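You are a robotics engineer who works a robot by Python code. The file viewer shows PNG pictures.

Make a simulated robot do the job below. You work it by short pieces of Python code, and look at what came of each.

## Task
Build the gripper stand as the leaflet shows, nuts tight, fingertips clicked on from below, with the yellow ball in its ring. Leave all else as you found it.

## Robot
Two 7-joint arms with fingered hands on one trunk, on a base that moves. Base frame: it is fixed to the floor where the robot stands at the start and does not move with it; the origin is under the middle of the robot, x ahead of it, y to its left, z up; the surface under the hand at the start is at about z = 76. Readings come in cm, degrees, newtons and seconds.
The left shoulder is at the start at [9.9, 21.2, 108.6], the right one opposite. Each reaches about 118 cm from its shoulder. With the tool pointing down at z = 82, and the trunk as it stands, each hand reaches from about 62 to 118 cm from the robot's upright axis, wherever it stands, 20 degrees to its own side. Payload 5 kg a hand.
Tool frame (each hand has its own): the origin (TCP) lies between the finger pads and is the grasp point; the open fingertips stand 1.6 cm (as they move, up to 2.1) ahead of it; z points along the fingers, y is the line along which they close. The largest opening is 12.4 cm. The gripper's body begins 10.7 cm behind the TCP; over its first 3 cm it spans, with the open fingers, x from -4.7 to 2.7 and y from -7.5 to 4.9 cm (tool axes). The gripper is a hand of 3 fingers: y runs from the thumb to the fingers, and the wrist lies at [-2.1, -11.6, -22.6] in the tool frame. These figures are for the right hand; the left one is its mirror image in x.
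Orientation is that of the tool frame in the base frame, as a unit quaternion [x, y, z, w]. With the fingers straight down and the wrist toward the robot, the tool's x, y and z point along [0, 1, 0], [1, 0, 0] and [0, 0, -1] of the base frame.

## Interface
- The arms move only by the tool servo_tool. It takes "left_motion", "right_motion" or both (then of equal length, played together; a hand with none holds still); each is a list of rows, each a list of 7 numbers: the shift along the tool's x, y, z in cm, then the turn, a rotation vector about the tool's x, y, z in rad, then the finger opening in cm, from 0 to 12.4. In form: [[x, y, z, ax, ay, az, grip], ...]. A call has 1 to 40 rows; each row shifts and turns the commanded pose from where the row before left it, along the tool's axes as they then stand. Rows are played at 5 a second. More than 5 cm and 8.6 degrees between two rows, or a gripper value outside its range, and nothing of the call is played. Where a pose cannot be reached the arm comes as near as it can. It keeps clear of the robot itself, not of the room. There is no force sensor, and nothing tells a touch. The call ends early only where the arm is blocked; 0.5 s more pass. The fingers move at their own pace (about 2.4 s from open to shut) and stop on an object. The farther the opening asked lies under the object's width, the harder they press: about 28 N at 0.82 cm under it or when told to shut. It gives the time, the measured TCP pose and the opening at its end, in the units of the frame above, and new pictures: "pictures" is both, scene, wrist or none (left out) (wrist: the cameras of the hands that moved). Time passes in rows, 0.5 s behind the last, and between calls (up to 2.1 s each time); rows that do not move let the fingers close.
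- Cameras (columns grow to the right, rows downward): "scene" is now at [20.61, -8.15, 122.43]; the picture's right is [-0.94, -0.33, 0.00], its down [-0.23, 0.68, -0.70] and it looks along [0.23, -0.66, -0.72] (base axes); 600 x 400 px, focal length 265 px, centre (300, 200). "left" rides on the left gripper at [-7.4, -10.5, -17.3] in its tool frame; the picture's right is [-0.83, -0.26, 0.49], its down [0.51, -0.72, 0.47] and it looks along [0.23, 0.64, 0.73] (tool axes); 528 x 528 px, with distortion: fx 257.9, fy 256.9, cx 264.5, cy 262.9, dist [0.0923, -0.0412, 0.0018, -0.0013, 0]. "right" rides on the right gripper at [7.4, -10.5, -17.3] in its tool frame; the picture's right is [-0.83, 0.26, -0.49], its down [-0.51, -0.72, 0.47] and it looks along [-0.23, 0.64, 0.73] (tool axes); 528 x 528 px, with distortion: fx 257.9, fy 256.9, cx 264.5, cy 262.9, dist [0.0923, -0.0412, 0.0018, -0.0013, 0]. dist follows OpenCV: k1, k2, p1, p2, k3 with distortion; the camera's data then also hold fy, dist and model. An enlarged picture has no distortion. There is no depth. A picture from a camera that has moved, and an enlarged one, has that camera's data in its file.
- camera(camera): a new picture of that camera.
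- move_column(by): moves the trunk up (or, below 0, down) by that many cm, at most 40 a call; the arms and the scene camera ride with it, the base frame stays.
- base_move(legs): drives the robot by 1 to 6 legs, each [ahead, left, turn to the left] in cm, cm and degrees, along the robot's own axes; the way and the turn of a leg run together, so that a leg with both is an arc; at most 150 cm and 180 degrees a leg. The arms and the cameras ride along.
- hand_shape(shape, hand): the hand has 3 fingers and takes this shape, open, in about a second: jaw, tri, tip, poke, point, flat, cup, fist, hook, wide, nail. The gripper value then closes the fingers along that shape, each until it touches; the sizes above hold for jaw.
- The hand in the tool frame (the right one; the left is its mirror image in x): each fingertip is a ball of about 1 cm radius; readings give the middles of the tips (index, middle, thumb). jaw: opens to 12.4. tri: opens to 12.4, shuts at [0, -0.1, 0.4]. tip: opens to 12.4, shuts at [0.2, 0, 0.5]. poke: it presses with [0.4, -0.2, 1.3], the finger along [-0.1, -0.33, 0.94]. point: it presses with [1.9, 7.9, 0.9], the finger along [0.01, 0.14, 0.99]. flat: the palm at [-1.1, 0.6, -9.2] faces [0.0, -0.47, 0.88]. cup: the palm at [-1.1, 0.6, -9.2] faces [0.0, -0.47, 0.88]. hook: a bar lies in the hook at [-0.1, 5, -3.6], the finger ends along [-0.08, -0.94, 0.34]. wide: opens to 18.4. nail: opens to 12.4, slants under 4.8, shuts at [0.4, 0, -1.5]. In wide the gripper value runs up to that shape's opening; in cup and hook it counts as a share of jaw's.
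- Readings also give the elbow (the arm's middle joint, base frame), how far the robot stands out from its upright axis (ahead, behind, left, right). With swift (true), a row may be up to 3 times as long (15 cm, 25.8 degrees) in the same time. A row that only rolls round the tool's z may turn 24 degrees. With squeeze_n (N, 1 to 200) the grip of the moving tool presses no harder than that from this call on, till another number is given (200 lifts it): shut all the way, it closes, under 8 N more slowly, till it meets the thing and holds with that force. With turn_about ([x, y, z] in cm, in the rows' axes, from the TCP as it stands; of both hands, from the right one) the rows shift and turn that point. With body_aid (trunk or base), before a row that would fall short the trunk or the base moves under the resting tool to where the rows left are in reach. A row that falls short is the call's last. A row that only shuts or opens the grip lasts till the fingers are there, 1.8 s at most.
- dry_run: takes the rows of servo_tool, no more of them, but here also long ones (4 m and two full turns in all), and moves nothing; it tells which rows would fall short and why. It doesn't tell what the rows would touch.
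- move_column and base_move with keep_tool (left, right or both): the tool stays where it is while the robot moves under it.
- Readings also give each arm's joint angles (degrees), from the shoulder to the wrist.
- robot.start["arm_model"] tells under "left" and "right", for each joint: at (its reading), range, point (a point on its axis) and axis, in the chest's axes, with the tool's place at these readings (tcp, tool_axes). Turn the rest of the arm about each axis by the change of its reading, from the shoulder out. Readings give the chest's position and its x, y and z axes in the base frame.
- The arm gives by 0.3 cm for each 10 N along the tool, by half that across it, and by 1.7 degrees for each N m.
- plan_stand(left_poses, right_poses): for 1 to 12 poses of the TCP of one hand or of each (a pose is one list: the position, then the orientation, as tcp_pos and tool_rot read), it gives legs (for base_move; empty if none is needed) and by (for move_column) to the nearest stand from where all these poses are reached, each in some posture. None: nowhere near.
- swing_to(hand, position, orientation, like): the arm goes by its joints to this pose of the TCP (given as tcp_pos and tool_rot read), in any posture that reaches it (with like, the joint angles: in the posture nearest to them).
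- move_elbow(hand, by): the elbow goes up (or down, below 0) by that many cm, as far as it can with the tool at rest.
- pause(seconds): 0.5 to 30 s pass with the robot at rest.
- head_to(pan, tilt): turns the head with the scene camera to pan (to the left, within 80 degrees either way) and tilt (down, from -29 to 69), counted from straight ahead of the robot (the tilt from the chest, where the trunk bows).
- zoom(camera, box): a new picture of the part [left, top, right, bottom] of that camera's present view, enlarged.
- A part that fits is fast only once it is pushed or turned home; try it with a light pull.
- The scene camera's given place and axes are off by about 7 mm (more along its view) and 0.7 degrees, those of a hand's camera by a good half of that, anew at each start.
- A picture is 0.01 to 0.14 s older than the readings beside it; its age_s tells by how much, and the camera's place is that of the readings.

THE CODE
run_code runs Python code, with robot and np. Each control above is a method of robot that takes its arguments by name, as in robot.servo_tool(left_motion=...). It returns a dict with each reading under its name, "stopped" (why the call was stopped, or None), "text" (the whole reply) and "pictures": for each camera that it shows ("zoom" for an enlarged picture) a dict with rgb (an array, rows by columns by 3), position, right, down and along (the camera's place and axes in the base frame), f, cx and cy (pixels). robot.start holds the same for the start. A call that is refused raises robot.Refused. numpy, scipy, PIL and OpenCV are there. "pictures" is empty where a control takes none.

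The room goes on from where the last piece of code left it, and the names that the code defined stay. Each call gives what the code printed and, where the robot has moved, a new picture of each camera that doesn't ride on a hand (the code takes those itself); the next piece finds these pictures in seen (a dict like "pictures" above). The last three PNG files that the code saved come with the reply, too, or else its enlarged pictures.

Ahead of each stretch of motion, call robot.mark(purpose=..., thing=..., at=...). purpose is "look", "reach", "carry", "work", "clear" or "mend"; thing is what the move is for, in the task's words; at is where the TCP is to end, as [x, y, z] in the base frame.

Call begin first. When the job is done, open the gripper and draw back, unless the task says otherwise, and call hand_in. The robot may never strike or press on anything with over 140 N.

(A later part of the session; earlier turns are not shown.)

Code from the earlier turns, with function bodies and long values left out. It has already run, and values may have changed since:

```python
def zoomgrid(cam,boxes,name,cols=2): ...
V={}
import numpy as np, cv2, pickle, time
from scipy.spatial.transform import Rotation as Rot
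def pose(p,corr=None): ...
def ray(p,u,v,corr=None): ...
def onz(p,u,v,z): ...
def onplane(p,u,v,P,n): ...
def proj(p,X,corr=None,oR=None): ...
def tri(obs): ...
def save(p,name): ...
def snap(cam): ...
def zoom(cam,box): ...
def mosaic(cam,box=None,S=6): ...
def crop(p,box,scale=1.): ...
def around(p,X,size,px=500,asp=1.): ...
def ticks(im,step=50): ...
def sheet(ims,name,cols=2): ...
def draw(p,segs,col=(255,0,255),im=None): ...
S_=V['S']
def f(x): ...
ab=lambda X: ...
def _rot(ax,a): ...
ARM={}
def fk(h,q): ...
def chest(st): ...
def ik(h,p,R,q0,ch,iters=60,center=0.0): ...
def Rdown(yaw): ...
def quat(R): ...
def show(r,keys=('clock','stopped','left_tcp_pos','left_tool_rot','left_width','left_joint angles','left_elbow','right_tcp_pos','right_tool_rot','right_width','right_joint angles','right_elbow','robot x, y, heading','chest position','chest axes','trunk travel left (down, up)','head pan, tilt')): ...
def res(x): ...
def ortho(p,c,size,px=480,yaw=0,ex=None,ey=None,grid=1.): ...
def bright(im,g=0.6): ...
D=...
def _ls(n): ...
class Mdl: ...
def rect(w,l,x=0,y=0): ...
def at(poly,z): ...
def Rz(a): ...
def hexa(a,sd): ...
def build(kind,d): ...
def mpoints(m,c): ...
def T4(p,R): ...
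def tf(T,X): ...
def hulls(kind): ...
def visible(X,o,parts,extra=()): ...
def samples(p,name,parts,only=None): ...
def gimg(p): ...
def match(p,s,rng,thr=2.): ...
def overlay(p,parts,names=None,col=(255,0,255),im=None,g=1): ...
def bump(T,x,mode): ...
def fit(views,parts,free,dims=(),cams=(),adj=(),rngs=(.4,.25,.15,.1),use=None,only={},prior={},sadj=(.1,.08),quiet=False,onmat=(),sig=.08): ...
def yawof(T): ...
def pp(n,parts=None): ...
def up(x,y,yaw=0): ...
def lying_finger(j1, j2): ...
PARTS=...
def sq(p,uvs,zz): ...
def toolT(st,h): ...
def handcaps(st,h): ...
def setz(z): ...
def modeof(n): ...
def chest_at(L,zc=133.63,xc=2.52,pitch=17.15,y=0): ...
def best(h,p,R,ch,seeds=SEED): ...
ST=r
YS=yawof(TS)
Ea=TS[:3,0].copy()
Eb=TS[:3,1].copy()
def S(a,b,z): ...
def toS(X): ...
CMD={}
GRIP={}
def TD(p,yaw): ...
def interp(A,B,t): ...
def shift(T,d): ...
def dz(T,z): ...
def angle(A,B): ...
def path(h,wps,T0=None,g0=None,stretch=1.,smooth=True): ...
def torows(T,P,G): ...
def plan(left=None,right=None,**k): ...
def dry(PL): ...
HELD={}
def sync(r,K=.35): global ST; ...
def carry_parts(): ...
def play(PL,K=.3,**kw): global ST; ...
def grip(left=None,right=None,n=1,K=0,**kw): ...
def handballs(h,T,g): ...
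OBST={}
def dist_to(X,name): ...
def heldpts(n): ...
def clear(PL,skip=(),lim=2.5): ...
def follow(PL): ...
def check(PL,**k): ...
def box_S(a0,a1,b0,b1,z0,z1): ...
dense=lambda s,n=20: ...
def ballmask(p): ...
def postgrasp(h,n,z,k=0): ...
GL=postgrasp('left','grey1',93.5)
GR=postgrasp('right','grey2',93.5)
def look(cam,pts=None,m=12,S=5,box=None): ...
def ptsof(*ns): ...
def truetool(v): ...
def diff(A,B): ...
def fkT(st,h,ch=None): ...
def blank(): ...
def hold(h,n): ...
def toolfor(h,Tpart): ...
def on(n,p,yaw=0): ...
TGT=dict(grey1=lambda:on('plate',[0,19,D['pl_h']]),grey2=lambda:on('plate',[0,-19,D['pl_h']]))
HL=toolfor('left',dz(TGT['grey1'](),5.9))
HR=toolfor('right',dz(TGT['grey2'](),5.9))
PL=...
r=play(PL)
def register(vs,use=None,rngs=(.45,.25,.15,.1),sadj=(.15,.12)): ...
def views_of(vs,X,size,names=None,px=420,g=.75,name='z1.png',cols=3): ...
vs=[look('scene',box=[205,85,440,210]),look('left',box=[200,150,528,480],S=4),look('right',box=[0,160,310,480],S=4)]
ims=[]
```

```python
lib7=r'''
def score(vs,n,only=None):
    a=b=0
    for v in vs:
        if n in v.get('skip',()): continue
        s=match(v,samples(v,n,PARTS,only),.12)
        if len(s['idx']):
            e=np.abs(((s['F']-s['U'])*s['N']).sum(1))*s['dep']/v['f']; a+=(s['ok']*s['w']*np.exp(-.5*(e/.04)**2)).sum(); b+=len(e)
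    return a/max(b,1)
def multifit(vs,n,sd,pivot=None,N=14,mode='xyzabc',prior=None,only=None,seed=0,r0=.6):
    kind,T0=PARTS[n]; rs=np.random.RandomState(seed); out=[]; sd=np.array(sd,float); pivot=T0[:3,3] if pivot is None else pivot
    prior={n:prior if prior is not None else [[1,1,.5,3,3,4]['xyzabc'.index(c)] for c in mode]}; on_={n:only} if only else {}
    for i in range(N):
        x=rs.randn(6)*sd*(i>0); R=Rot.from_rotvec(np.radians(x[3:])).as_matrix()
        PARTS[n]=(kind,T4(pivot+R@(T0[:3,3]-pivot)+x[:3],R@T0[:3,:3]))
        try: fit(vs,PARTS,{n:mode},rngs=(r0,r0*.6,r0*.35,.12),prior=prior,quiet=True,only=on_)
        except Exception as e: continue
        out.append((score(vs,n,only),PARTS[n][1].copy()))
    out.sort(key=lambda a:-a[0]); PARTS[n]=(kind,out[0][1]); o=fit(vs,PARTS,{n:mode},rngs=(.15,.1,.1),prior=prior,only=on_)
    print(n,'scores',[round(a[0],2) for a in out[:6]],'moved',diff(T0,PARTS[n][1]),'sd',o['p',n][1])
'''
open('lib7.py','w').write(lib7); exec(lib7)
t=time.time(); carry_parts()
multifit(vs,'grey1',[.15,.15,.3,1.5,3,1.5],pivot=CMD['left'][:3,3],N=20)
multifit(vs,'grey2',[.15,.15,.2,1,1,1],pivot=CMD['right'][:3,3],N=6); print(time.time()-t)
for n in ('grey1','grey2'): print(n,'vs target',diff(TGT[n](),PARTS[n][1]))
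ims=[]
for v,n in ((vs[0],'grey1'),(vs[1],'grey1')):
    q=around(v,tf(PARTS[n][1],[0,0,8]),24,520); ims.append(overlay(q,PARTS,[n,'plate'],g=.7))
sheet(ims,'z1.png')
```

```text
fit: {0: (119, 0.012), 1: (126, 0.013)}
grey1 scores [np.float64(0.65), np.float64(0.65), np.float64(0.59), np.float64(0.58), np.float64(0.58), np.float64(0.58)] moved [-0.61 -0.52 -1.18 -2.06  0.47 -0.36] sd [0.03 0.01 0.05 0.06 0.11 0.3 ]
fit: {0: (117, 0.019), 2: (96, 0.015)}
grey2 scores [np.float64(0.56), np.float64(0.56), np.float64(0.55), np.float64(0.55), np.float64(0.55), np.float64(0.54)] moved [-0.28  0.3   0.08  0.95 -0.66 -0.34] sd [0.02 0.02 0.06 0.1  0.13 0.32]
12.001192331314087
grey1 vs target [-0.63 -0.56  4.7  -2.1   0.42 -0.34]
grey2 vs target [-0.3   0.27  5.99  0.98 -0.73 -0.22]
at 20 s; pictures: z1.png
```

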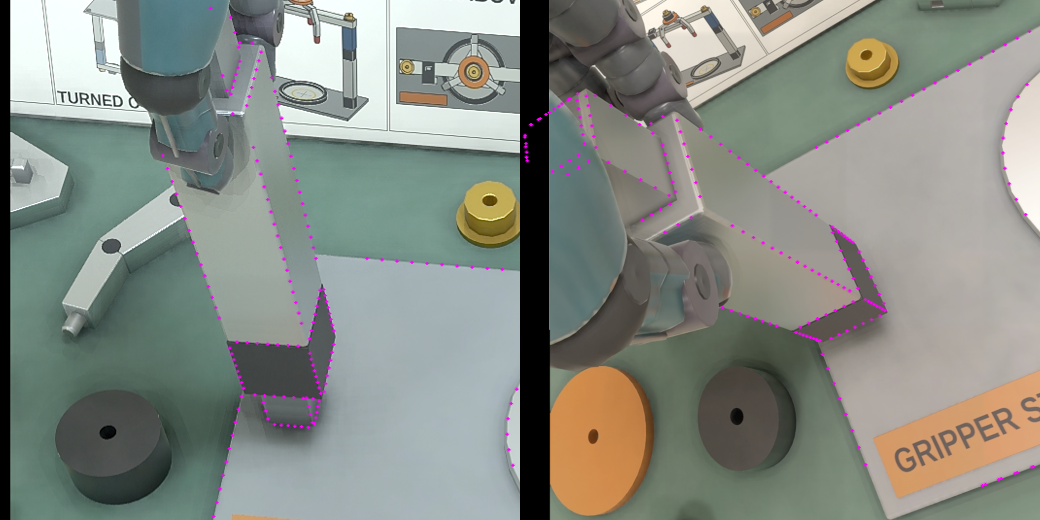

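```python
hold('left','grey1'); hold('right','grey2')
HL=toolfor('left',dz(TGT['grey1'](),4.6)); HR=toolfor('right',dz(TGT['grey2'](),4.6))
PL=plan(left=[(dz(HL,.6),.6,0.),(HL,.4)],right=[(dz(HR,.7),.5,0.),(HR,.4)])
r=play(PL,K=0); print(r['left_fingertips'],r['right_fingertips'])
def meas3(names,pts_scene,lbox=None,rbox=None,S=4):
    vs=[look('scene',pts_scene)]
    if lbox: vs.append(look('left',box=lbox,S=S))
    if rbox: vs.append(look('right',box=rbox,S=S))
    register(vs); return vs
vs=meas3(None,ptsof('plate','grey1','grey2'),[200,200,528,480],[0,200,310,480])
for h,n in (('left','grey1'),('right','grey2')):
    multifit(vs,n,[.1,.1,.2,1,1,1],pivot=CMD[h][:3,3],N=6,r0=.4); print(n,'vs target',diff(TGT[n](),PARTS[n][1]))
sheet([overlay(around(v,tf(PARTS[n][1],[0,0,2]),14,400),PARTS,[n,'plate'],g=.7) for v,n in ((vs[0],'grey1'),(vs[0],'grey2'),(vs[1],'grey1'),(vs[2],'grey2'))],'z1.png',4)
```

```text
left t 21.5 at [  0.37  18.63 100.32] off [-0.1   0.03 -0.11] [ 0.2   0.03 -0.05] w 3.09 q [82, 56, -75, 127, 39, -82, 69] elb [-31.  60. 121.]
right t 21.5 at [  0.55 -18.87  99.05] off [ 0.09 -0.14 -0.11] [ 0.23 -0.1   0.13] w 3.19 q [43, 37, -26, 126, 27, -97, 40] elb [-37. -48.  99.]
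[[-0.81, 2.49, 0.51], [1.4, 2.46, 0.5], [-0.06, -2.91, 0.41]] [[0.92, 2.48, 0.47], [-1.61, 2.6, 0.49], [-0.04, -2.89, 0.32]]
fit: {0: (1284, 0.014), 1: (539, 0.011), 2: (542, 0.012)}
adj [array([-0.03,  0.02,  0.01, -0.02,  0.  , -0.  ]), array([ 0.07, -0.05,  0.06,  0.02, -0.03,  0.03]), array([ 0.09, -0.07, -0.06,  0.03,  0.09, -0.01])]
fit: {0: (119, 0.014), 1: (127, 0.016)}
grey1 scores [np.float64(0.67), np.float64(0.67), np.float64(0.67), np.float64(0.66), np.float64(0.6), np.float64(0.59)] moved [-0.03  0.19 -0.12  0.71  0.22  1.33] sd [0.03 0.01 0.05 0.06 0.11 0.3 ]
grey1 vs target [-0.03  0.19  4.48  0.71  0.22  1.33]
fit: {0: (115, 0.023), 2: (98, 0.017)}
grey2 scores [np.float64(0.56), np.float64(0.56), np.float64(0.56), np.float64(0.56), np.float64(0.56), np.float64(0.56)] moved [ 0.11 -0.07 -0.13  0.11  0.11  0.14] sd [0.02 0.02 0.06 0.1  0.13 0.32]
grey2 vs target [ 0.11 -0.07  4.47  0.11  0.11  0.14]
at 22 s; pictures: scene, z1.png
```

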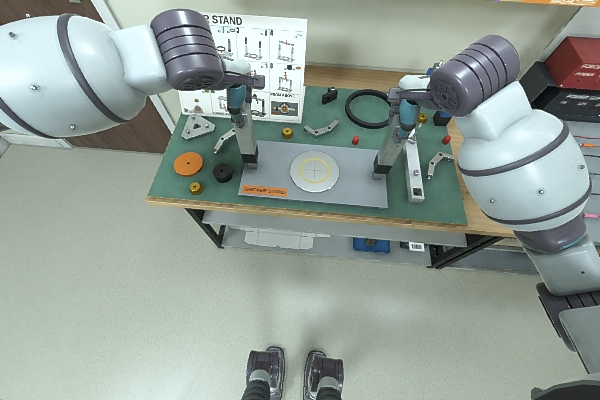

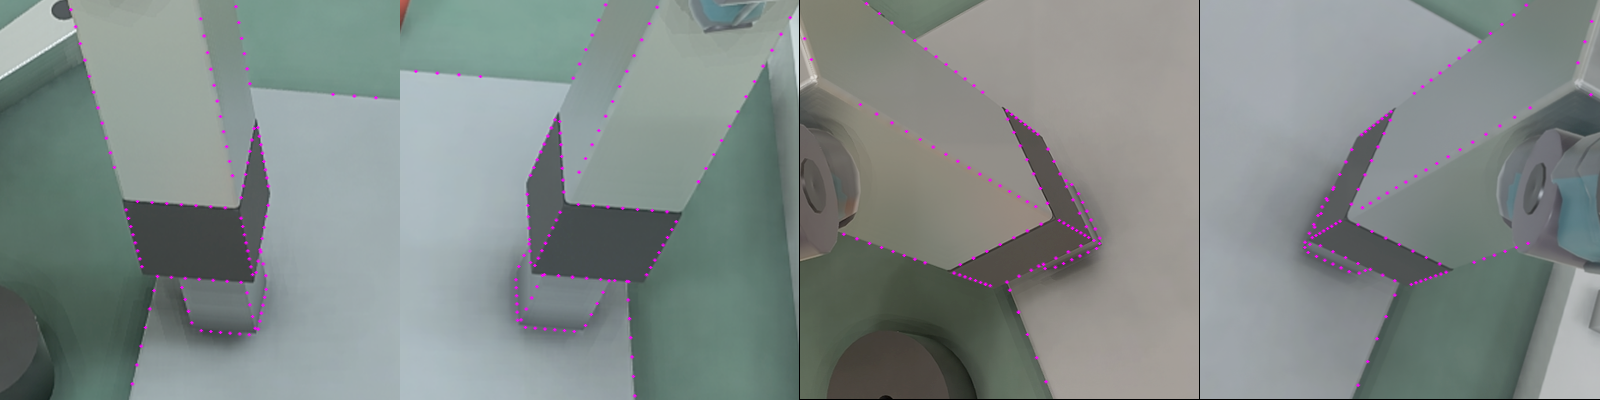

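```python
hold('left','grey1'); hold('right','grey2')
W={h:[(toolfor(h,dz(TGT[n](),4.4)),.15,None,.7),(toolfor(h,dz(TGT[n](),3.6)),.3),(toolfor(h,dz(TGT[n](),.4)),.7),(toolfor(h,dz(TGT[n](),-.25)),.35)] for h,n in (('left','grey1'),('right','grey2'))}
r=play(plan(**W),K=0)
vs=meas3(None,ptsof('plate','grey1','grey2'),[200,200,528,480],[0,200,310,480])
for h,n in (('left','grey1'),('right','grey2')):
    multifit(vs,n,[.1,.1,.3,.5,.5,1],pivot=CMD[h][:3,3],N=5,r0=.4); print(n,'vs target',diff(TGT[n](),PARTS[n][1]))
sheet([overlay(around(v,tf(PARTS[n][1],[0,0,2]),14,400),PARTS,[n,'plate'],g=.7) for v,n in ((vs[0],'grey1'),(vs[0],'grey2'),(vs[1],'grey1'),(vs[2],'grey2'))],'z1.png',4)
```

```text
left t 24.7 at [ 0.29 18.54 95.9 ] off [-0.13 -0.09  0.2 ] [ 0.07 -0.09  0.12] w 2.82 q [78, 56, -77, 125, 35, -76, 70] elb [-32.  59. 120.]
right t 24.7 at [  0.28 -18.67  94.83] off [-0.04 -0.04  0.39] [ 0.36 -0.15  0.18] w 2.81 q [39, 37, -27, 125, 23, -92, 40] elb [-40. -48.  98.]
fit: {0: (956, 0.013), 1: (451, 0.01), 2: (425, 0.012)}
adj [array([-0.04,  0.  ,  0.02, -0.  , -0.  ,  0.  ]), array([ 0.05, -0.06,  0.07,  0.01, -0.06,  0.01]), array([-0.03, -0.04, -0.1 ,  0.08,  0.07,  0.1 ])]
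fit: {0: (121, 0.011), 1: (124, 0.013)}
grey1 scores [np.float64(0.67), np.float64(0.67), np.float64(0.67), np.float64(0.67), np.float64(0.34)] moved [ 0.01 -0.02  0.38 -0.05  0.04 -0.27] sd [0.03 0.01 0.06 0.06 0.12 0.31]
grey1 vs target [ 0.01 -0.02  0.13 -0.05  0.04 -0.27]
fit: {0: (121, 0.024), 2: (108, 0.018)}
grey2 scores [np.float64(0.55), np.float64(0.55), np.float64(0.55), np.float64(0.55), np.float64(0.46)] moved [-0.02  0.04  0.41 -0.05 -0.5   0.79] sd [0.03 0.02 0.07 0.11 0.14 0.37]
grey2 vs target [-0.02  0.04  0.16 -0.05 -0.5   0.79]
at 25 s; pictures: scene, z1.png
```

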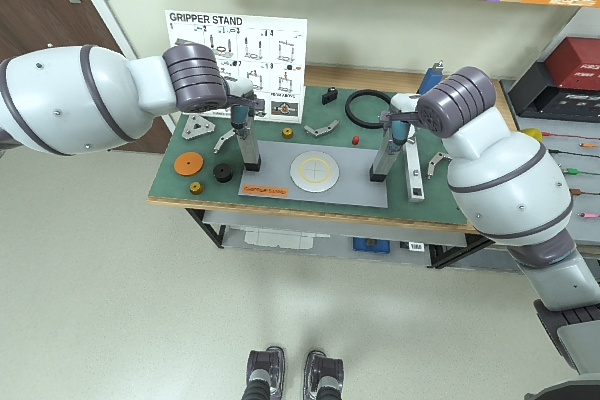

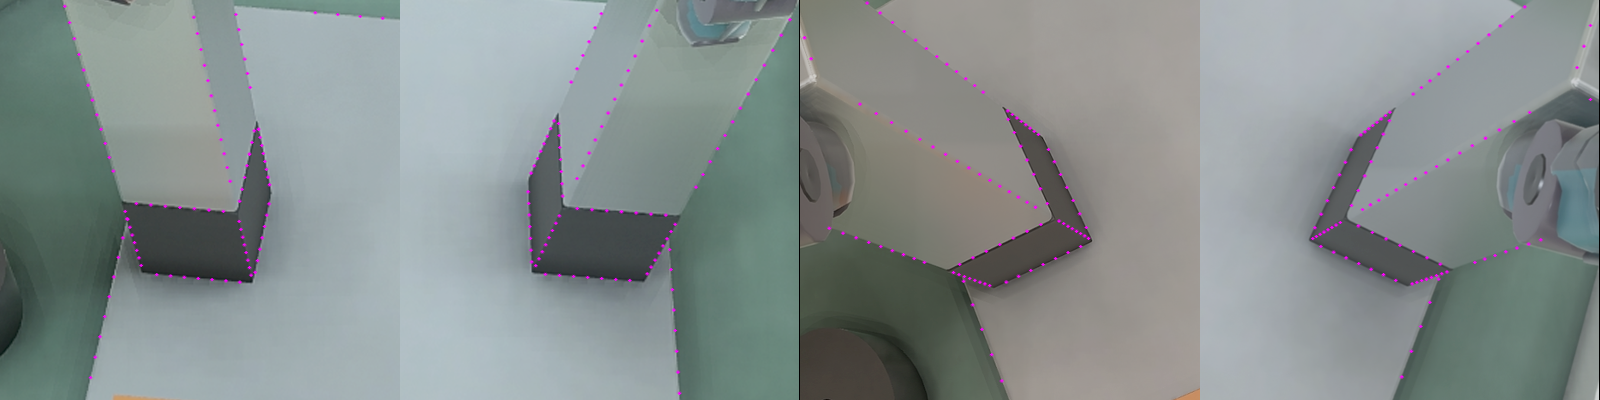

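```python
print(ST['left_fingertips'],ST['right_fingertips'])
robot.mark(purpose="work", thing="press the grey posts home", at=dz(CMD['right'],-.6)[:3,3].round(1).tolist())
B0={n:PARTS[n][1].copy() for n in ('grey1','grey2')}
r=play(plan(left=[(dz(CMD['left'],-.7),.35)],right=[(dz(CMD['right'],-.7),.35)]),K=0); print(ST['left_fingertips'],ST['right_fingertips'])
for n in B0: PARTS[n]=(PARTS[n][0],B0[n].copy())
vs=meas3(None,ptsof('plate','grey1','grey2'),[200,200,528,480],[0,200,310,480])
for h,n in (('left','grey1'),('right','grey2')):
    multifit(vs,n,[.1,.1,.2,.3,.3,1],pivot=CMD[h][:3,3],N=3,r0=.3); print(n,'vs target',diff(TGT[n](),PARTS[n][1]))
sheet([bright(around(v,tf(PARTS[n][1],[-1,0,0]),7,400)['rgb']) for v,n in ((vs[0],'grey1'),(vs[0],'grey2'),(vs[1],'grey1'),(vs[2],'grey2'))],'z1.png',4)
```

```text
[[-0.83, 2.3, 0.47], [1.53, 2.49, 0.46], [-0.01, -2.69, 0.28]] [[0.74, 2.34, 0.52], [-1.47, 2.34, 0.54], [0.09, -2.7, 0.37]]
left t 25.6 at [ 0.28 18.51 95.86] off [-0.15 -0.11  0.86] [-0.06 -0.43  0.12] w 2.82 q [78, 56, -77, 125, 35, -76, 70] elb [-32.  60. 119.]
right t 25.6 at [  0.24 -18.8   94.69] off [-0.09 -0.17  0.95] [ 0.54 -0.29  0.18] w 2.85 q [39, 37, -28, 124, 23, -92, 40] elb [-40. -48.  98.]
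[[-0.83, 2.3, 0.47], [1.53, 2.49, 0.46], [0.01, -2.69, 0.3]] [[0.74, 2.34, 0.52], [-1.5, 2.32, 0.42], [0.09, -2.7, 0.37]]
fit: {0: (976, 0.012), 1: (451, 0.01), 2: (426, 0.012)}
adj [array([-0.02,  0.01,  0.01, -0.01, -0.  ,  0.01]), array([ 0.02,  0.03, -0.1 ,  0.08,  0.01, -0.01]), array([-0.07, -0.09, -0.01,  0.01,  0.07,  0.05])]
fit: {0: (121, 0.011), 1: (123, 0.014)}
grey1 scores [np.float64(0.68), np.float64(0.68), np.float64(0.67)] moved [-0.   -0.01 -0.01  0.02 -0.06 -0.25] sd [0.03 0.01 0.05 0.06 0.12 0.31]
grey1 vs target [ 0.   -0.03  0.13 -0.03 -0.02 -0.52]
fit: {0: (120, 0.014), 2: (95, 0.009)}
grey2 scores [np.float64(0.55), np.float64(0.54), np.float64(0.54)] moved [-0.02 -0.   -0.01  0.1   0.46 -0.6 ] sd [0.02 0.02 0.07 0.1  0.14 0.36]
grey2 vs target [-0.04  0.04  0.15  0.05 -0.05  0.18]
at 26 s; pictures: scene, z1.png
```

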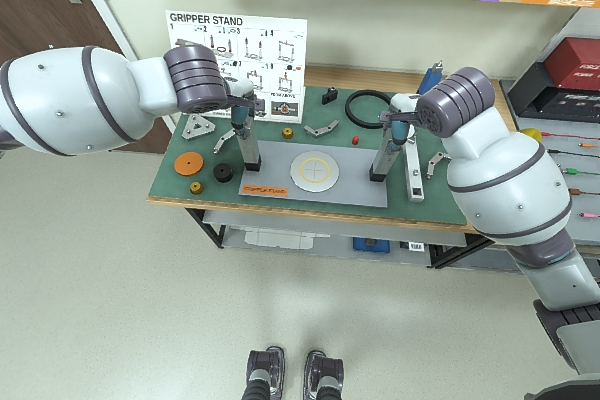

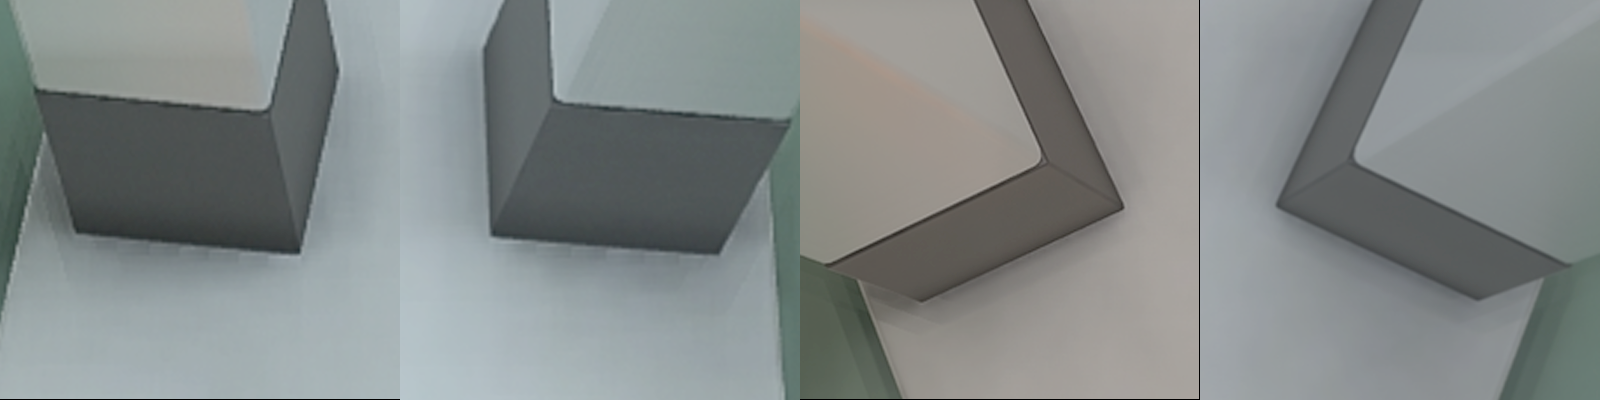

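```python
robot.mark(purpose="work", thing="try the grey posts with a light pull", at=dz(CMD['right'],1.3)[:3,3].round(1).tolist())
B0={n:PARTS[n][1].copy() for n in ('grey1','grey2')}
r=play(plan(left=[(dz(CMD['left'],1.3),.65)],right=[(dz(CMD['right'],1.35),.65)]),K=0)
for n in B0: PARTS[n]=(PARTS[n][0],B0[n].copy())
vs=meas3(None,ptsof('plate','grey1','grey2'),[200,200,528,480],[0,200,310,480])
for h,n in (('left','grey1'),('right','grey2')):
    multifit(vs,n,[.1,.1,.3,.3,.3,1],pivot=CMD[h][:3,3],N=4,r0=.3); print(n,'vs target',diff(TGT[n](),PARTS[n][1]))
blank()
```

```text
left t 27.6 at [ 0.26 18.46 96.22] off [-0.16 -0.17 -0.08] [ 0.02 -0.34  0.19] w 2.84 q [78, 56, -76, 126, 35, -77, 70] elb [-32.  59. 120.]
right t 27.6 at [  0.43 -18.74  94.96] off [ 0.1  -0.11 -0.13] [ 0.43 -0.06  0.27] w 2.79 q [40, 37, -27, 125, 24, -93, 40] elb [-40. -48.  98.]
fit: {0: (981, 0.014), 1: (455, 0.01), 2: (438, 0.013)}
adj [array([-0.02,  0.01,  0.03, -0.  ,  0.01,  0.  ]), array([ 0.01, -0.05, -0.1 ,  0.04,  0.01,  0.09]), array([ 0.04, -0.11,  0.12,  0.06,  0.04, -0.05])]
fit: {0: (118, 0.01), 1: (126, 0.014)}
grey1 scores [np.float64(0.66), np.float64(0.66), np.float64(0.66), np.float64(0.34)] moved [ 0.    0.03  0.24  0.3   0.02 -0.36] sd [0.03 0.01 0.05 0.06 0.12 0.31]
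grey1 vs target [ 0.01  0.01  0.37  0.26 -0.   -0.88]
fit: {0: (123, 0.017), 2: (115, 0.016)}
grey2 scores [np.float64(0.55), np.float64(0.55), np.float64(0.55), np.float64(0.5)] moved [ 0.   -0.01  0.22 -0.41 -0.18  0.18] sd [0.02 0.02 0.07 0.1  0.13 0.36]
grey2 vs target [-0.04  0.03  0.37 -0.36 -0.23  0.37]
at 28 s; pictures: scene
```

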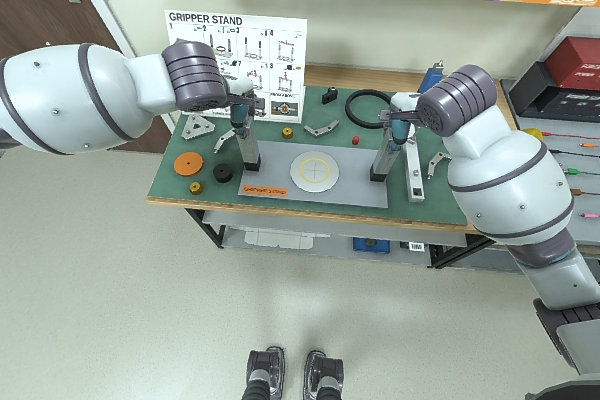

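```python
P0_=PARTS['plate'][1].copy()
others=[n for n in PARTS if n not in('plate','grey1','grey2')]
register(vs,others,rngs=(.15,.1))
o=fit(vs,PARTS,{'plate':'xyzabc'},rngs=(.3,.15,.1)); print(diff(P0_,PARTS['plate'][1]),o)
PARTS['plate']=('plate',P0_)
sheet([bright(around(v,tf(PARTS[n][1],[-1,0,0]),9,400)['rgb']) for v,n in ((vs[0],'grey1'),(vs[0],'grey2'),(vs[1],'grey1'),(vs[2],'grey2'))],'z1.png',4)
```

```text
fit: {0: (727, 0.014), 1: (301, 0.01), 2: (276, 0.017)}
adj [array([-0.04,  0.01,  0.02, -0.01, -0.  ,  0.  ]), array([ 0.  , -0.02, -0.09,  0.01,  0.01,  0.07]), array([ 0.02, -0.11,  0.13,  0.06,  0.04, -0.04])]
fit: {0: (258, 0.014), 1: (154, 0.007), 2: (160, 0.008)}
[-0.02  0.    0.02  0.05 -0.01  0.02] {('p', 'plate'): (array([-0.02,  0.01,  0.02,  0.05, -0.02,  0.02]), array([0.01, 0.01, 0.01, 0.08, 0.07, 0.04]))}
at 28 s; pictures: z1.png
```

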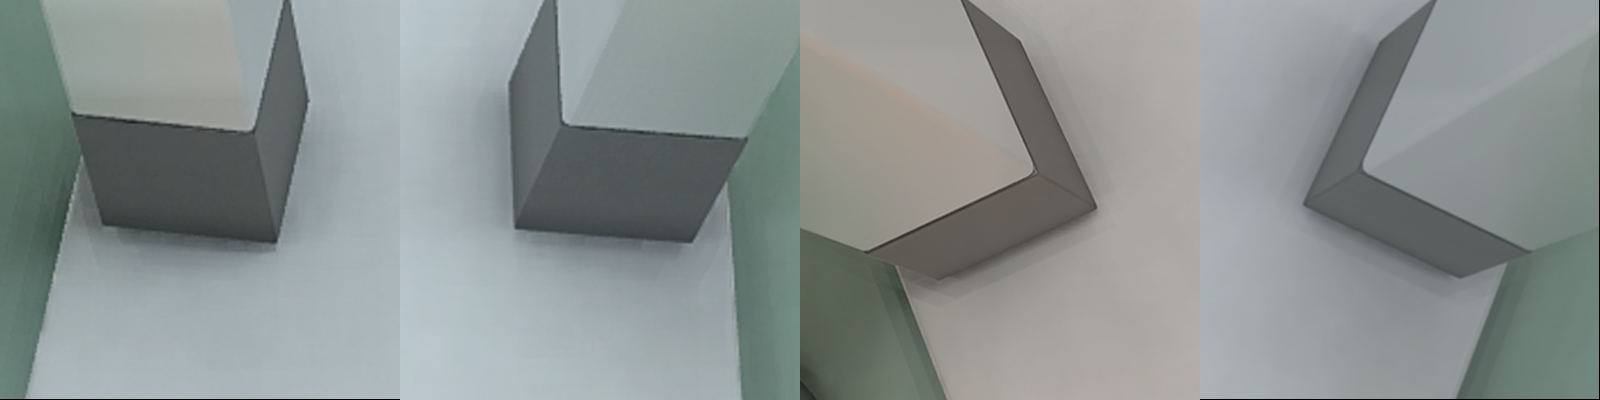

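```python
robot.mark(purpose="work", thing="press the grey posts home", at=dz(CMD['right'],-.3)[:3,3].round(1).tolist())
r=play(plan(left=[(dz(CMD['left'],-1.9),.5)],right=[(dz(CMD['right'],-1.9),.5)]),K=0)
for n in B0: PARTS[n]=(PARTS[n][0],B0[n].copy())
vs=meas3(None,ptsof('plate','grey1','grey2'),[200,200,528,480],[0,200,310,480])
for h,n in (('left','grey1'),('right','grey2')):
    multifit(vs,n,[.1,.1,.3,.3,.3,1],pivot=CMD[h][:3,3],N=4,r0=.3); print(n,'vs target',diff(TGT[n](),PARTS[n][1]))
blank()
```

```text
left t 29.3 at [ 0.31 18.5  95.82] off [-0.11 -0.12  1.42] [-0.13 -0.52  0.12] w 2.9 q [77, 56, -76, 125, 34, -76, 70] elb [-32.  60. 119.]
right t 29.3 at [  0.3  -18.74  94.44] off [-0.02 -0.1   1.25] [ 0.6  -0.77  0.19] w 2.92 q [39, 37, -27, 124, 23, -92, 40] elb [-40. -48.  98.]
fit: {0: (981, 0.013), 1: (449, 0.009), 2: (425, 0.012)}
adj [array([-0.03,  0.  ,  0.03, -0.  ,  0.  ,  0.01]), array([-0.01, -0.09,  0.05,  0.01, -0.01,  0.03]), array([-0.11, -0.09, -0.03,  0.1 ,  0.11, -0.06])]
fit: {0: (118, 0.01), 1: (125, 0.013)}
grey1 scores [np.float64(0.68), np.float64(0.68), np.float64(0.68), np.float64(0.43)] moved [-0.01  0.01  0.    0.02  0.02 -0.57] sd [0.03 0.01 0.05 0.06 0.12 0.31]
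grey1 vs target [-0.01 -0.01  0.13 -0.02  0.   -1.09]
fit: {0: (121, 0.017), 2: (97, 0.011)}
grey2 scores [np.float64(0.57), np.float64(0.57), np.float64(0.57), np.float64(0.56)] moved [-0.01 -0.    0.01 -0.04 -0.08 -0.16] sd [0.02 0.02 0.07 0.1  0.13 0.35]
grey2 vs target [-0.05  0.04  0.16  0.01 -0.13  0.02]
at 29 s; pictures: scene
```

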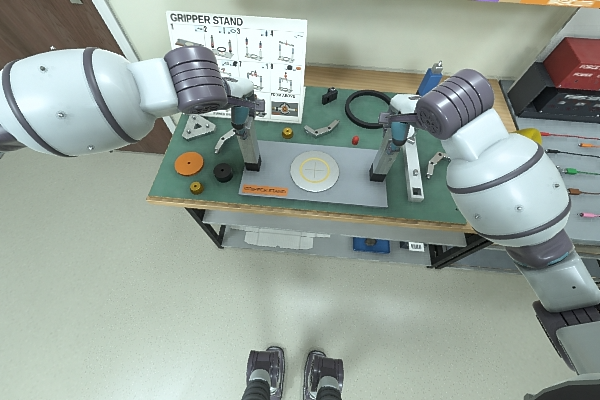

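```python
sc=zoom('scene',[330,30,600,330]); sc2=zoom('scene',[0,0,290,200])
def armjoints(st,h):
    c,Rc=chest(st); return fk(h,st[h+'_joint angles'])[2]@Rc.T+c
def armballs(J):
    S_,E_,W_=J[1],J[3],J[5]; F=J[4]; B=[]
    u=(W_-F)/np.linalg.norm(W_-F)
    for d,r in ((0,5.),(4,5),(8,5.5),(12,7.),(16,8.),(20,8.),(24,7.3),(28,6.),(32,6.)): B.append((*(W_-u*d),r,5))
    for t in (0,.5): B.append((*(E_+t*(W_-u*32-E_)),7,6))
    for t in (.15,.3,.45,.6,.75): B.append((*(E_+t*(S_-E_)),8,7))
    B=np.array(B); return B[:,:3],B[:,3],B[:,4]
def drawballs(p,X,r,im=None,col=(255,0,255)):
    im=np.ascontiguousarray(np.asarray(p['rgb']).astype(np.uint8)).copy() if im is None else im; o,R=pose(p); t=np.linspace(0,2*np.pi,30)
    for c,rr in zip(X,r):
        v=c-o; d=np.linalg.norm(v)
        if (v@R[:,2])<rr+3: continue
        v/=d; a=np.cross(v,[0,.1,1]); a/=np.linalg.norm(a); b=np.cross(v,a); k=rr/np.sqrt(1-(rr/d)**2)
        im=draw(p,[c+k*(np.cos(t)[:,None]*a+np.sin(t)[:,None]*b)],col,im)
    return im
ims=[]
for p,h in ((sc2,'left'),(sc,'right')):
    p=crop(p,[0,0,600,400],1.4)
    X,r,_=armballs(armjoints(ST,h)); im=drawballs(p,X,r); X,r,tg=handballs(h,toolT(ST,h),3.5); ims.append(drawballs(p,X[tg>1],r[tg>1],im,(255,255,0)))
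A_=crop(V['A'],[0,0,600,260],1.4); X,r,tg=handballs('left',toolT(robot.start,'left'),12.4); im=drawballs(A_,X,r,None,(255,255,0)); X,r,_=armballs(armjoints(robot.start,'left')); ims.append(drawballs(A_,X,r,im))
A_=crop(S_,[0,0,600,260],1.4); X,r,tg=handballs('right',toolT(robot.start,'right'),12.4); im=drawballs(A_,X,r,None,(255,255,0)); X,r,_=armballs(armjoints(robot.start,'right')); ims.append(drawballs(A_,X[:9],r[:9],im))
sheet(ims,'z1.png')
```

```text
at 29 s; pictures: z1.png
```

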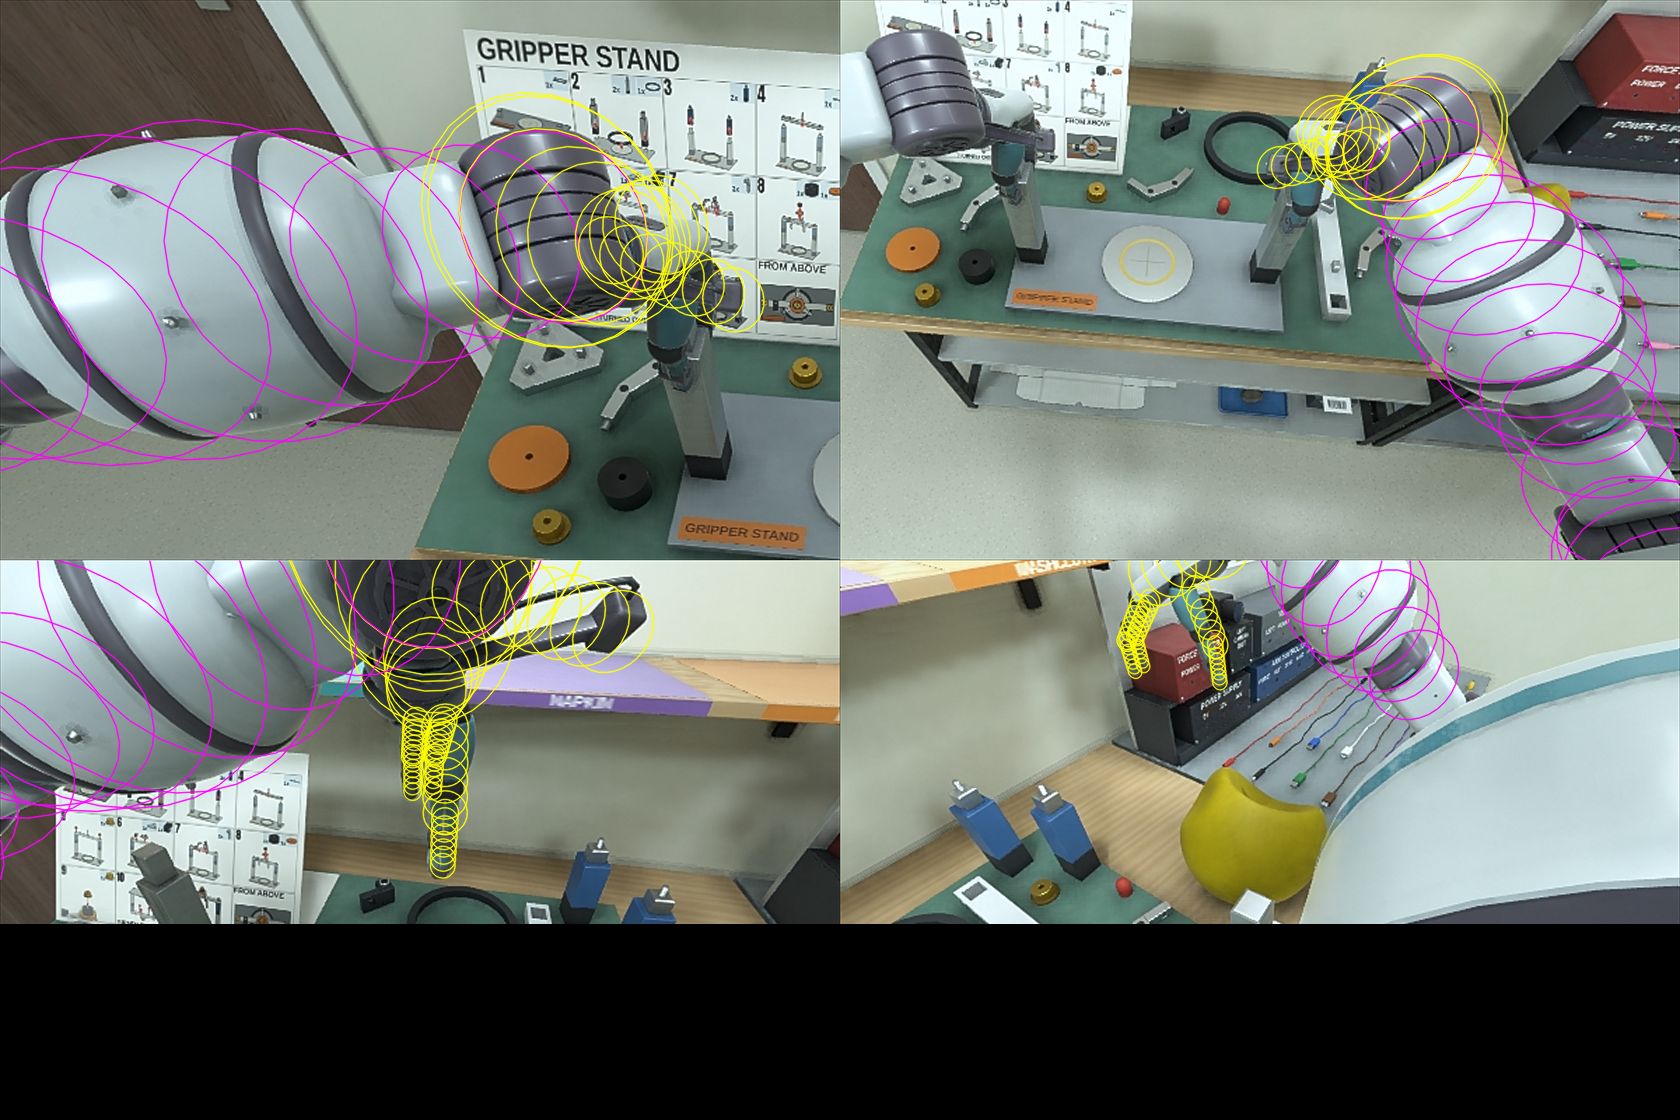

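```python
def ikstep(h,T,q,ch,W=None,iters=6,pull=0,qrest=None,lim=8):
    c,Rc=ch; p=Rc.T@(T[:3,3]-c); R=Rc.T@T[:3,:3]; m=ARM[h]; q=np.array(q,float); lo,hi=m['rng'].T; mid=(lo+hi)/2; half=(hi-lo)/2; W=np.ones(7) if W is None else W
    for it in range(iters):
        pp_,RR,P,A=fk(h,q); e=np.r_[p-pp_,20*Rot.from_matrix(R@RR.T).as_rotvec()]; J=np.vstack([np.cross(A,pp_-P).T,20*A.T])
        w=W/(1+lim*np.abs((q-mid)/half)**16); Jw=J*w; Ji=Jw.T@np.linalg.inv(Jw@J.T+.3*np.eye(6)); dq=Ji@e
        if pull and it==0:
            g=pull*np.radians((mid if qrest is None else qrest)-q); dq=dq+g-Ji@(J@g)
        q=np.clip(q+np.degrees(dq),lo,hi)
    pp_,RR,P,A=fk(h,q); return q,np.linalg.norm(np.r_[p-pp_,20*Rot.from_matrix(R@RR.T).as_rotvec()]),np.min(np.minimum(q-lo,hi-q)),P@Rc.T+c
ch=chest(ST)
Q=dict(left=[[101.4,22,-60.3,118.3,57.7,-115.1,78.3],[81,46,-75,100,50,-58,39],[81,58,-74,128,41,-79,70],[78,56,-77,125,35,-76,70]],right=[[19.3,66.7,36.1,113.8,72.3,-96.6,9.1],[8,50,8,129,42,-76,21],[44,37,-25,128,28,-98,40],[39,37,-27,125,23,-92,40]])
def Tq(h,q): p,R,_,_=fk(h,q); return T4(ch[1]@p+ch[0],Rot.from_matrix(ch[1]@R).as_matrix())
for lim in (0,8):
  for pull in (0,.01,.03):
    out=[]
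    for h in Q:
        for a,b in zip(Q[h][:-1],Q[h][1:]):
            q=a; A_,B_=Tq(h,a),Tq(h,b)
            for t in np.linspace(0,1,16)[1:]: q,e,m,J=ikstep(h,interp(A_,B_,t),q,ch,pull=pull,lim=lim)
            Jb=fk(h,b)[2]@ch[1].T+ch[0]; out.append(round(float(np.linalg.norm(J[3]-Jb[3])*np.sign(J[3,2]-Jb[3,2])),1))
    print(lim,pull,out)
```

```text
0 0 [-2.8, -0.8, -0.1, -2.9, -3.1, 0.2]
0 0.01 [-5.0, -3.6, -3.0, -2.3, -2.2, 0.0]
0 0.03 [-8.8, -8.5, -8.1, -1.0, -0.8, -0.2]
8 0 [-10.8, -0.8, -0.1, -3.7, -2.6, -0.1]
8 0.01 [-9.0, -3.6, -3.0, -2.4, -1.5, 0.4]
8 0.03 [-8.3, -8.4, -8.0, -0.2, 0.3, 1.0]
at 29 s; pictures: none, as the robot has not moved
```

```python
lib8=r'''
def armballs(J):
    S_,E_,W_=J[1],J[3],J[5]; F=J[4]; B=[]
    u=(W_-F)/np.linalg.norm(W_-F)
    for d,r in ((0,5.5),(4,5),(8,5.3),(12,6.8),(16,7.6),(20,7.6),(24,6.8),(28,5.5),(32,5.5)): B.append((*(W_-u*d),r,5))
    for t in (0,.5): B.append((*(E_+t*(W_-u*32-E_)),6.5,6))
    for t in (.15,.3,.45,.6,.75): B.append((*(E_+t*(S_-E_)),8,7))
    B=np.array(B); return B[:,:3],B[:,3],B[:,4]
def handballs(h,T,g):
    m=1 if h=='right' else -1; y=g/2+1; B=[]
    def cap(a,b,r,tag):
        a=np.array(a,float); b=np.array(b,float)
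        for c in np.linspace(a,b,max(2,int(np.linalg.norm(b-a)/r*1.5)+1)): B.append((*c,r,tag))
    for x0,x1 in ((.85,1.2),(-1.6,-1.5)):
        t=[m*x0,y,.5]; mid=[m*(x0+x1)/2,3.0+.62*y,-3.8]; cap(t,mid,1.02,0); cap(mid,[m*x1,3.6,-9],1.3,1)
    t=[0,-y,.4]; mid=[0,-2.6-.55*y,-4.8]; cap(t,mid,1.05,0); cap(mid,[0,-4.6,-11],1.8,1)
    cap([-m*.8,1.6,-12.3],[-m*1.,-5,-16],3.5,2); cap([-m*1.5,-7,-16.8],[-m*2.1,-11.6,-22.6],4.2,3)
    cap([0,-10,-20],[m*7.7,-11.2,-18.2],1.8,4)
    B=np.array(B); return tf(T,B[:,:3]),B[:,3],B[:,4]
def joints_along(h,P,q0=None,ch=None):
    q=np.array(ST[h+'_joint angles'] if q0 is None else q0,float); ch=ch or chest(ST); out=[]
    for T in P: o=ikstep(h,T,q,ch,lim=0); q=o[0]; out.append(o)
    return out
QEND={}
def clear(PL,skip=(),lim=2.5,q0={},held=None,ch=None,other=True):
    held_=HELD if held is None else held
    JA={h:joints_along(h,P,q0.get(h),ch) for h,(P,G) in PL.items()}
    def body(h,i):
        if h in PL: T,g,J=PL[h][0][i],PL[h][1][i],JA[h][i][3]
        else: T,g,J=CMD[h],GRIP[h],armjoints(ST,h)
        if g==0: g=WID.get(h,2.)
        a=handballs(h,T,g); b=armballs(J); return T,np.vstack([a[0],b[0]]),np.r_[a[1],b[1]],np.r_[a[2],b[2]]
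    for h,(P,G) in PL.items():
        res={}; hd=held_.get(h); hp=heldpts(hd[0]) if hd else None
        for i in range(len(P)):
            T,X,r,tag=body(h,i); nb=len(X)
            if hd: Y=tf(T@hd[1],hp); X=np.vstack([X,Y]); r=np.r_[r,np.zeros(len(Y))]; tag=np.r_[tag,np.full(len(Y),9)]
            for n in list(PARTS)+list(OBST):
                if n in skip or (hd and n==hd[0]): continue
                d=dist_to(X,n)-r
                for grp,sel in (('',tag<5),('/arm',(tag>=5)&(tag<9)),('/held',tag==9)):
                    if sel.any():
                        j=np.nonzero(sel)[0][d[sel].argmin()]
                        if d[j]<res.get(n+grp,(lim+(3 if grp=='/arm' else 0),))[0]: res[n+grp]=(round(float(d[j]),1),i,int(tag[j]))
            if other:
                _,Xo,ro,_=body('left' if h=='right' else 'right',i); d=(np.linalg.norm(X[:nb,None]-Xo,axis=2)-r[:nb,None]-ro).min()
                if d<res.get('otherarm',(lim+3,))[0]: res['otherarm']=(round(float(d),1),i)
        A=JA[h]; k=int(np.argmin([a[2] for a in A])); QEND[h]=A[-1][0]
        print(h,len(P),'rows; q',A[-1][0].round().astype(int).tolist(),'elb',toS(A[-1][3][3]).round(),'min margin %.0f@%d err %.1f'%(A[k][2],k,max(a[1] for a in A)),'\n    near:',res)
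def check(PL,**k): dry(PL); clear(PL,**k)
def setpart(n,T): PARTS[n]=(PARTS[n][0],T.copy())
'''
open('lib8.py','w').write(lib8); exec(lib8); WID={}
D['pl_h']=1.2; D['disc_h']=.59; D['peg_h']=4.11
HELD.clear()
for n,sg in (('grey1',1),('grey2',-1)): setpart(n,on('plate',[0,19*sg,1.28]))
OBST['table']=box_S(-15,48,-70,50,70,D['zmat'])
ZM=D['zmat']
def ringgrasp(yaw):
    c=PARTS['ring'][1][:3,3]; G=TD([c[0],c[1],ZM+1.8],YS+yaw); return shift(G,-G[:3,1]*8.4-G[:3,0]*.3)
NL=dz(CMD['left'],1.4); NR=dz(CMD['right'],1.25)
for yaw in (-15,-30,-45):
    G=ringgrasp(yaw); print('yaw',yaw,toS(G[:3,3]))
    PL=plan(left=[(NL,.7,7.5),(dz(NL,.3),.2),(dz(NL,9),3),(TD(S(6,2,103),YS+yaw/2),4,4.5),(dz(G,9),4),(dz(G,2),2.5),(G,1)]); clear(PL,other=False)
GB2=postgrasp('right','blue2',ZM+9.3); GB1=postgrasp('right','blue1',ZM+9.3)
for G in (GB2,GB1):
    PL=plan(right=[(NR,.7,7.5),(dz(NR,.3),.2),(dz(NR,10),3),(TD(S(8,-36,102),YS),4),(dz(G,9.5),4),(dz(G,2),2.5),(G,1)]); clear(PL,other=False)
```

```text
yaw -15 [ 21.31 -16.41  79.08]
left 25 rows; q [79, 6, -83, 62, 34, -54, 53] elb [-16.  23. 111.] min margin 17@6 err 0.0 
    near: {'grey1': (1.1, 2, 1), 'grey1/arm': (1.9, 23, 5), 'grey2/arm': (3.2, 20, 5), 'ring': (1.4, 21, 0), 'table': (0.3, 24, 0), 'tip1': (2.4, 24, 0)}
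yaw -30 [ 22.08 -14.36  79.08]
left 25 rows; q [79, 9, -82, 61, 46, -46, 31] elb [-16.  25. 111.] min margin 17@6 err 0.0 
    near: {'grey1': (1.1, 2, 1), 'grey1/arm': (0.2, 24, 5), 'ring': (1.4, 21, 0), 'table': (0.3, 24, 0)}
yaw -45 [ 23.35 -12.57  79.08]
left 25 rows; q [80, 9, -81, 55, 65, -42, 1] elb [-16.  26. 112.] min margin 17@6 err 0.0 
    near: {'grey1': (1.1, 2, 1), 'grey1/arm': (-0.6, 24, 5), 'ring': (1.4, 21, 0), 'fing2': (1.5, 24, 0), 'table': (0.3, 24, 0)}
right 24 rows; q [57, 34, -22, 68, 38, -63, 2] elb [-29. -46. 104.] min margin 13@7 err 0.0 
    near: {'grey2': (0.6, 0, 2), 'blue2': (1.5, 23, 1), 'shelf': (1.6, 17, 2), 'blue1': (0.7, 23, 1)}
right 26 rows; q [71, 23, -26, 44, 38, -56, -6] elb [-20. -38. 110.] min margin 13@7 err 0.0 
    near: {'grey2': (0.6, 0, 2), 'shelf': (-2.2, 19, 3), 'blue1': (1.4, 18, 0), 'shelf/arm': (0.2, 25, 5), 'blue2': (1.4, 24, 1)}
at 29 s; pictures: none, as the robot has not moved
```

```python
def ringgrasp(yaw):
    c=PARTS['ring'][1][:3,3]; G=TD([c[0],c[1],ZM+1.8],YS+yaw); return shift(G,-G[:3,1]*8.35+G[:3,0]*.3)
for yaw in (30,45):
    G=ringgrasp(yaw); print('yaw',yaw,toS(G[:3,3]))
    PL=plan(right=[(NR,.7,7.5),(dz(NR,.3),.2),(dz(NR,10.5),3),(TD(S(12,-27,104),YS+yaw*.7),4,4.5),(dz(G,12),4),(dz(G,2),2.5),(G,1)]); clear(PL,other=False); q1=QEND['right']
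    Gr=np.linalg.inv(G)@PARTS['ring'][1]
    for y2 in (0,30):
        Tp=TD(S(0,0,ZM+1.2+1.8),YS+y2); Tp=shift(Tp,-Tp[:3,1]*8.35+Tp[:3,0]*.3)
        P=path('right',[(dz(G,3),1.5),(shift(dz(G,26),-11*Ea),4),(shift(dz(Tp,26),-5*Eb),4.5),(dz(Tp,8),4),(dz(Tp,2.2),2)],T0=G,g0=0)
        clear({'right':P},other=False,q0={'right':q1},held={'right':('ring',Gr)})
```

```text
yaw 30 [ 22.12 -22.21  79.08]
right 23 rows; q [53, 27, -30, 73, 47, -60, -15] elb [-30. -41. 100.] min margin 14@6 err 0.0 
    near: {'grey2': (0.6, 0, 2), 'grey2/arm': (5.1, 22, 5), 'ring': (1.4, 22, 0), 'tip2': (2.2, 22, 0), 'table': (0.3, 22, 0)}
right 24 rows; q [38, 26, -53, 122, 2, -92, 58] elb [-40. -39.  93.] min margin 0@15 err 0.1 
    near: {'beam/held': (1.4, 2, 9), 'grey2/arm': (5.1, 3, 5), 'table': (0.7, 0, 0), 'table/held': (0.4, 0, 9), 'grey2/held': (2.4, 12, 9), 'plate': (1.9, 23, 0), 'plate/held': (1.6, 23, 9)}
right 24 rows; q [33, 32, -41, 122, 23, -74, 22] elb [-44. -44.  94.] min margin 10@15 err 0.0 
    near: {'beam/held': (1.4, 2, 9), 'grey2/arm': (4.8, 3, 5), 'table': (0.6, 0, 0), 'table/held': (0.4, 0, 9), 'grey2/held': (2.4, 12, 9), 'plate': (1.9, 23, 0), 'plate/held': (1.6, 23, 9)}
yaw 45 [ 23.38 -23.99  79.08]
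right 24 rows; q [58, 26, -29, 63, 60, -63, -38] elb [-27. -40. 102.] min margin 13@7 err 0.0 
    near: {'grey2': (0.6, 0, 2), 'beam': (1.0, 23, 0), 'ring': (1.4, 23, 0), 'table': (0.3, 23, 0)}
right 25 rows; q [39, 26, -54, 122, 2, -92, 59] elb [-40. -40.  93.] min margin 0@16 err 0.0 
    near: {'beam': (1.6, 0, 0), 'beam/held': (1.4, 2, 9), 'table': (0.6, 0, 0), 'table/held': (0.4, 0, 9), 'plate': (1.9, 24, 0), 'plate/held': (1.6, 24, 9)}
right 24 rows; q [33, 33, -42, 122, 23, -74, 23] elb [-44. -45.  94.] min margin 10@15 err 0.0 
    near: {'beam': (1.6, 0, 0), 'beam/held': (1.4, 2, 9), 'table': (0.6, 0, 0), 'table/held': (0.4, 0, 9), 'grey2/held': (2.4, 12, 9), 'plate': (1.9, 23, 0), 'plate/held': (1.6, 23, 9)}
at 29 s; pictures: none, as the robot has not moved
```

```python
G=ringgrasp(35); PARKL=TD(S(-8,39,112),YS-50)
PL=plan(right=[(NR,.7,7.),(dz(NR,.3),.2),(dz(NR,10.5),3),(TD(S(12,-26.5,104),YS+25),4,4.5),(dz(G,12),4),(dz(G,2),2.5),(G,1)],
        left=[(NL,.7,7.),(dz(NL,.3),.2),(dz(NL,10),3),(PARKL,3)])
clear(PL)
robot.mark(purpose="reach", thing="the black ring", at=G[:3,3].round(1).tolist())
r=play(PL); print(r['right_fingertips'])
vs=[look('scene',ptsof('ring','plate','tip2','beam')),look('right',box=[60,160,330,440],S=4),look('left',box=[260,40,528,400],S=4)]; register(vs)
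print('vision',diff(G,truetool(vs[1])))
sheet([around(vs[0],G[:3,3],14,450),around(vs[1],G[:3,3],14,450),overlay(snap('left'),PARTS)],'z1.png',3)
```

```text
left 23 rows; q [86, 88, -67, 120, 104, -58, -22] elb [-53.  69. 132.] min margin 15@9 err 0.0 
    near: {'grey1': (1.0, 1, 1)}
right 23 rows; q [55, 27, -29, 70, 51, -61, -23] elb [-29. -41. 100.] min margin 14@6 err 0.0 
    near: {'grey2': (0.6, 0, 2), 'ring': (1.1, 19, 0), 'table': (0.3, 22, 0), 'beam': (2.4, 22, 1)}
left t 35.0 at [ -7.99  39.   112.53] off [ 0.01 -0.    0.53] [ 0.16 -0.31  0.2 ] w 6.88 q [84, 88, -64, 120, 104, -58, -22] elb [-53.  69. 133.]
right t 35.0 at [ 22.43 -22.88  79.21] off [-0.06 -0.04  0.13] [ 0.32 -0.12  0.12] w 4.39 q [54, 27, -29, 71, 51, -61, -23] elb [-29. -41. 100.]
[[0.79, 3.21, 0.48], [-1.43, 3.23, 0.48], [0.01, -3.29, 0.4]]
fit: {0: (1740, 0.016), 1: (208, 0.012), 2: (1910, 0.021)}
adj [array([-0.01, -0.  ,  0.02, -0.  ,  0.01, -0.  ]), array([ 0.15,  0.  , -0.08,  0.05,  0.11, -0.03]), array([-0.18, -0.25,  0.1 ,  0.  ,  0.04,  0.09])]
vision [ 0.18  0.06  0.15  0.43 -0.19  0.06]
at 35 s; pictures: scene, z1.png
```

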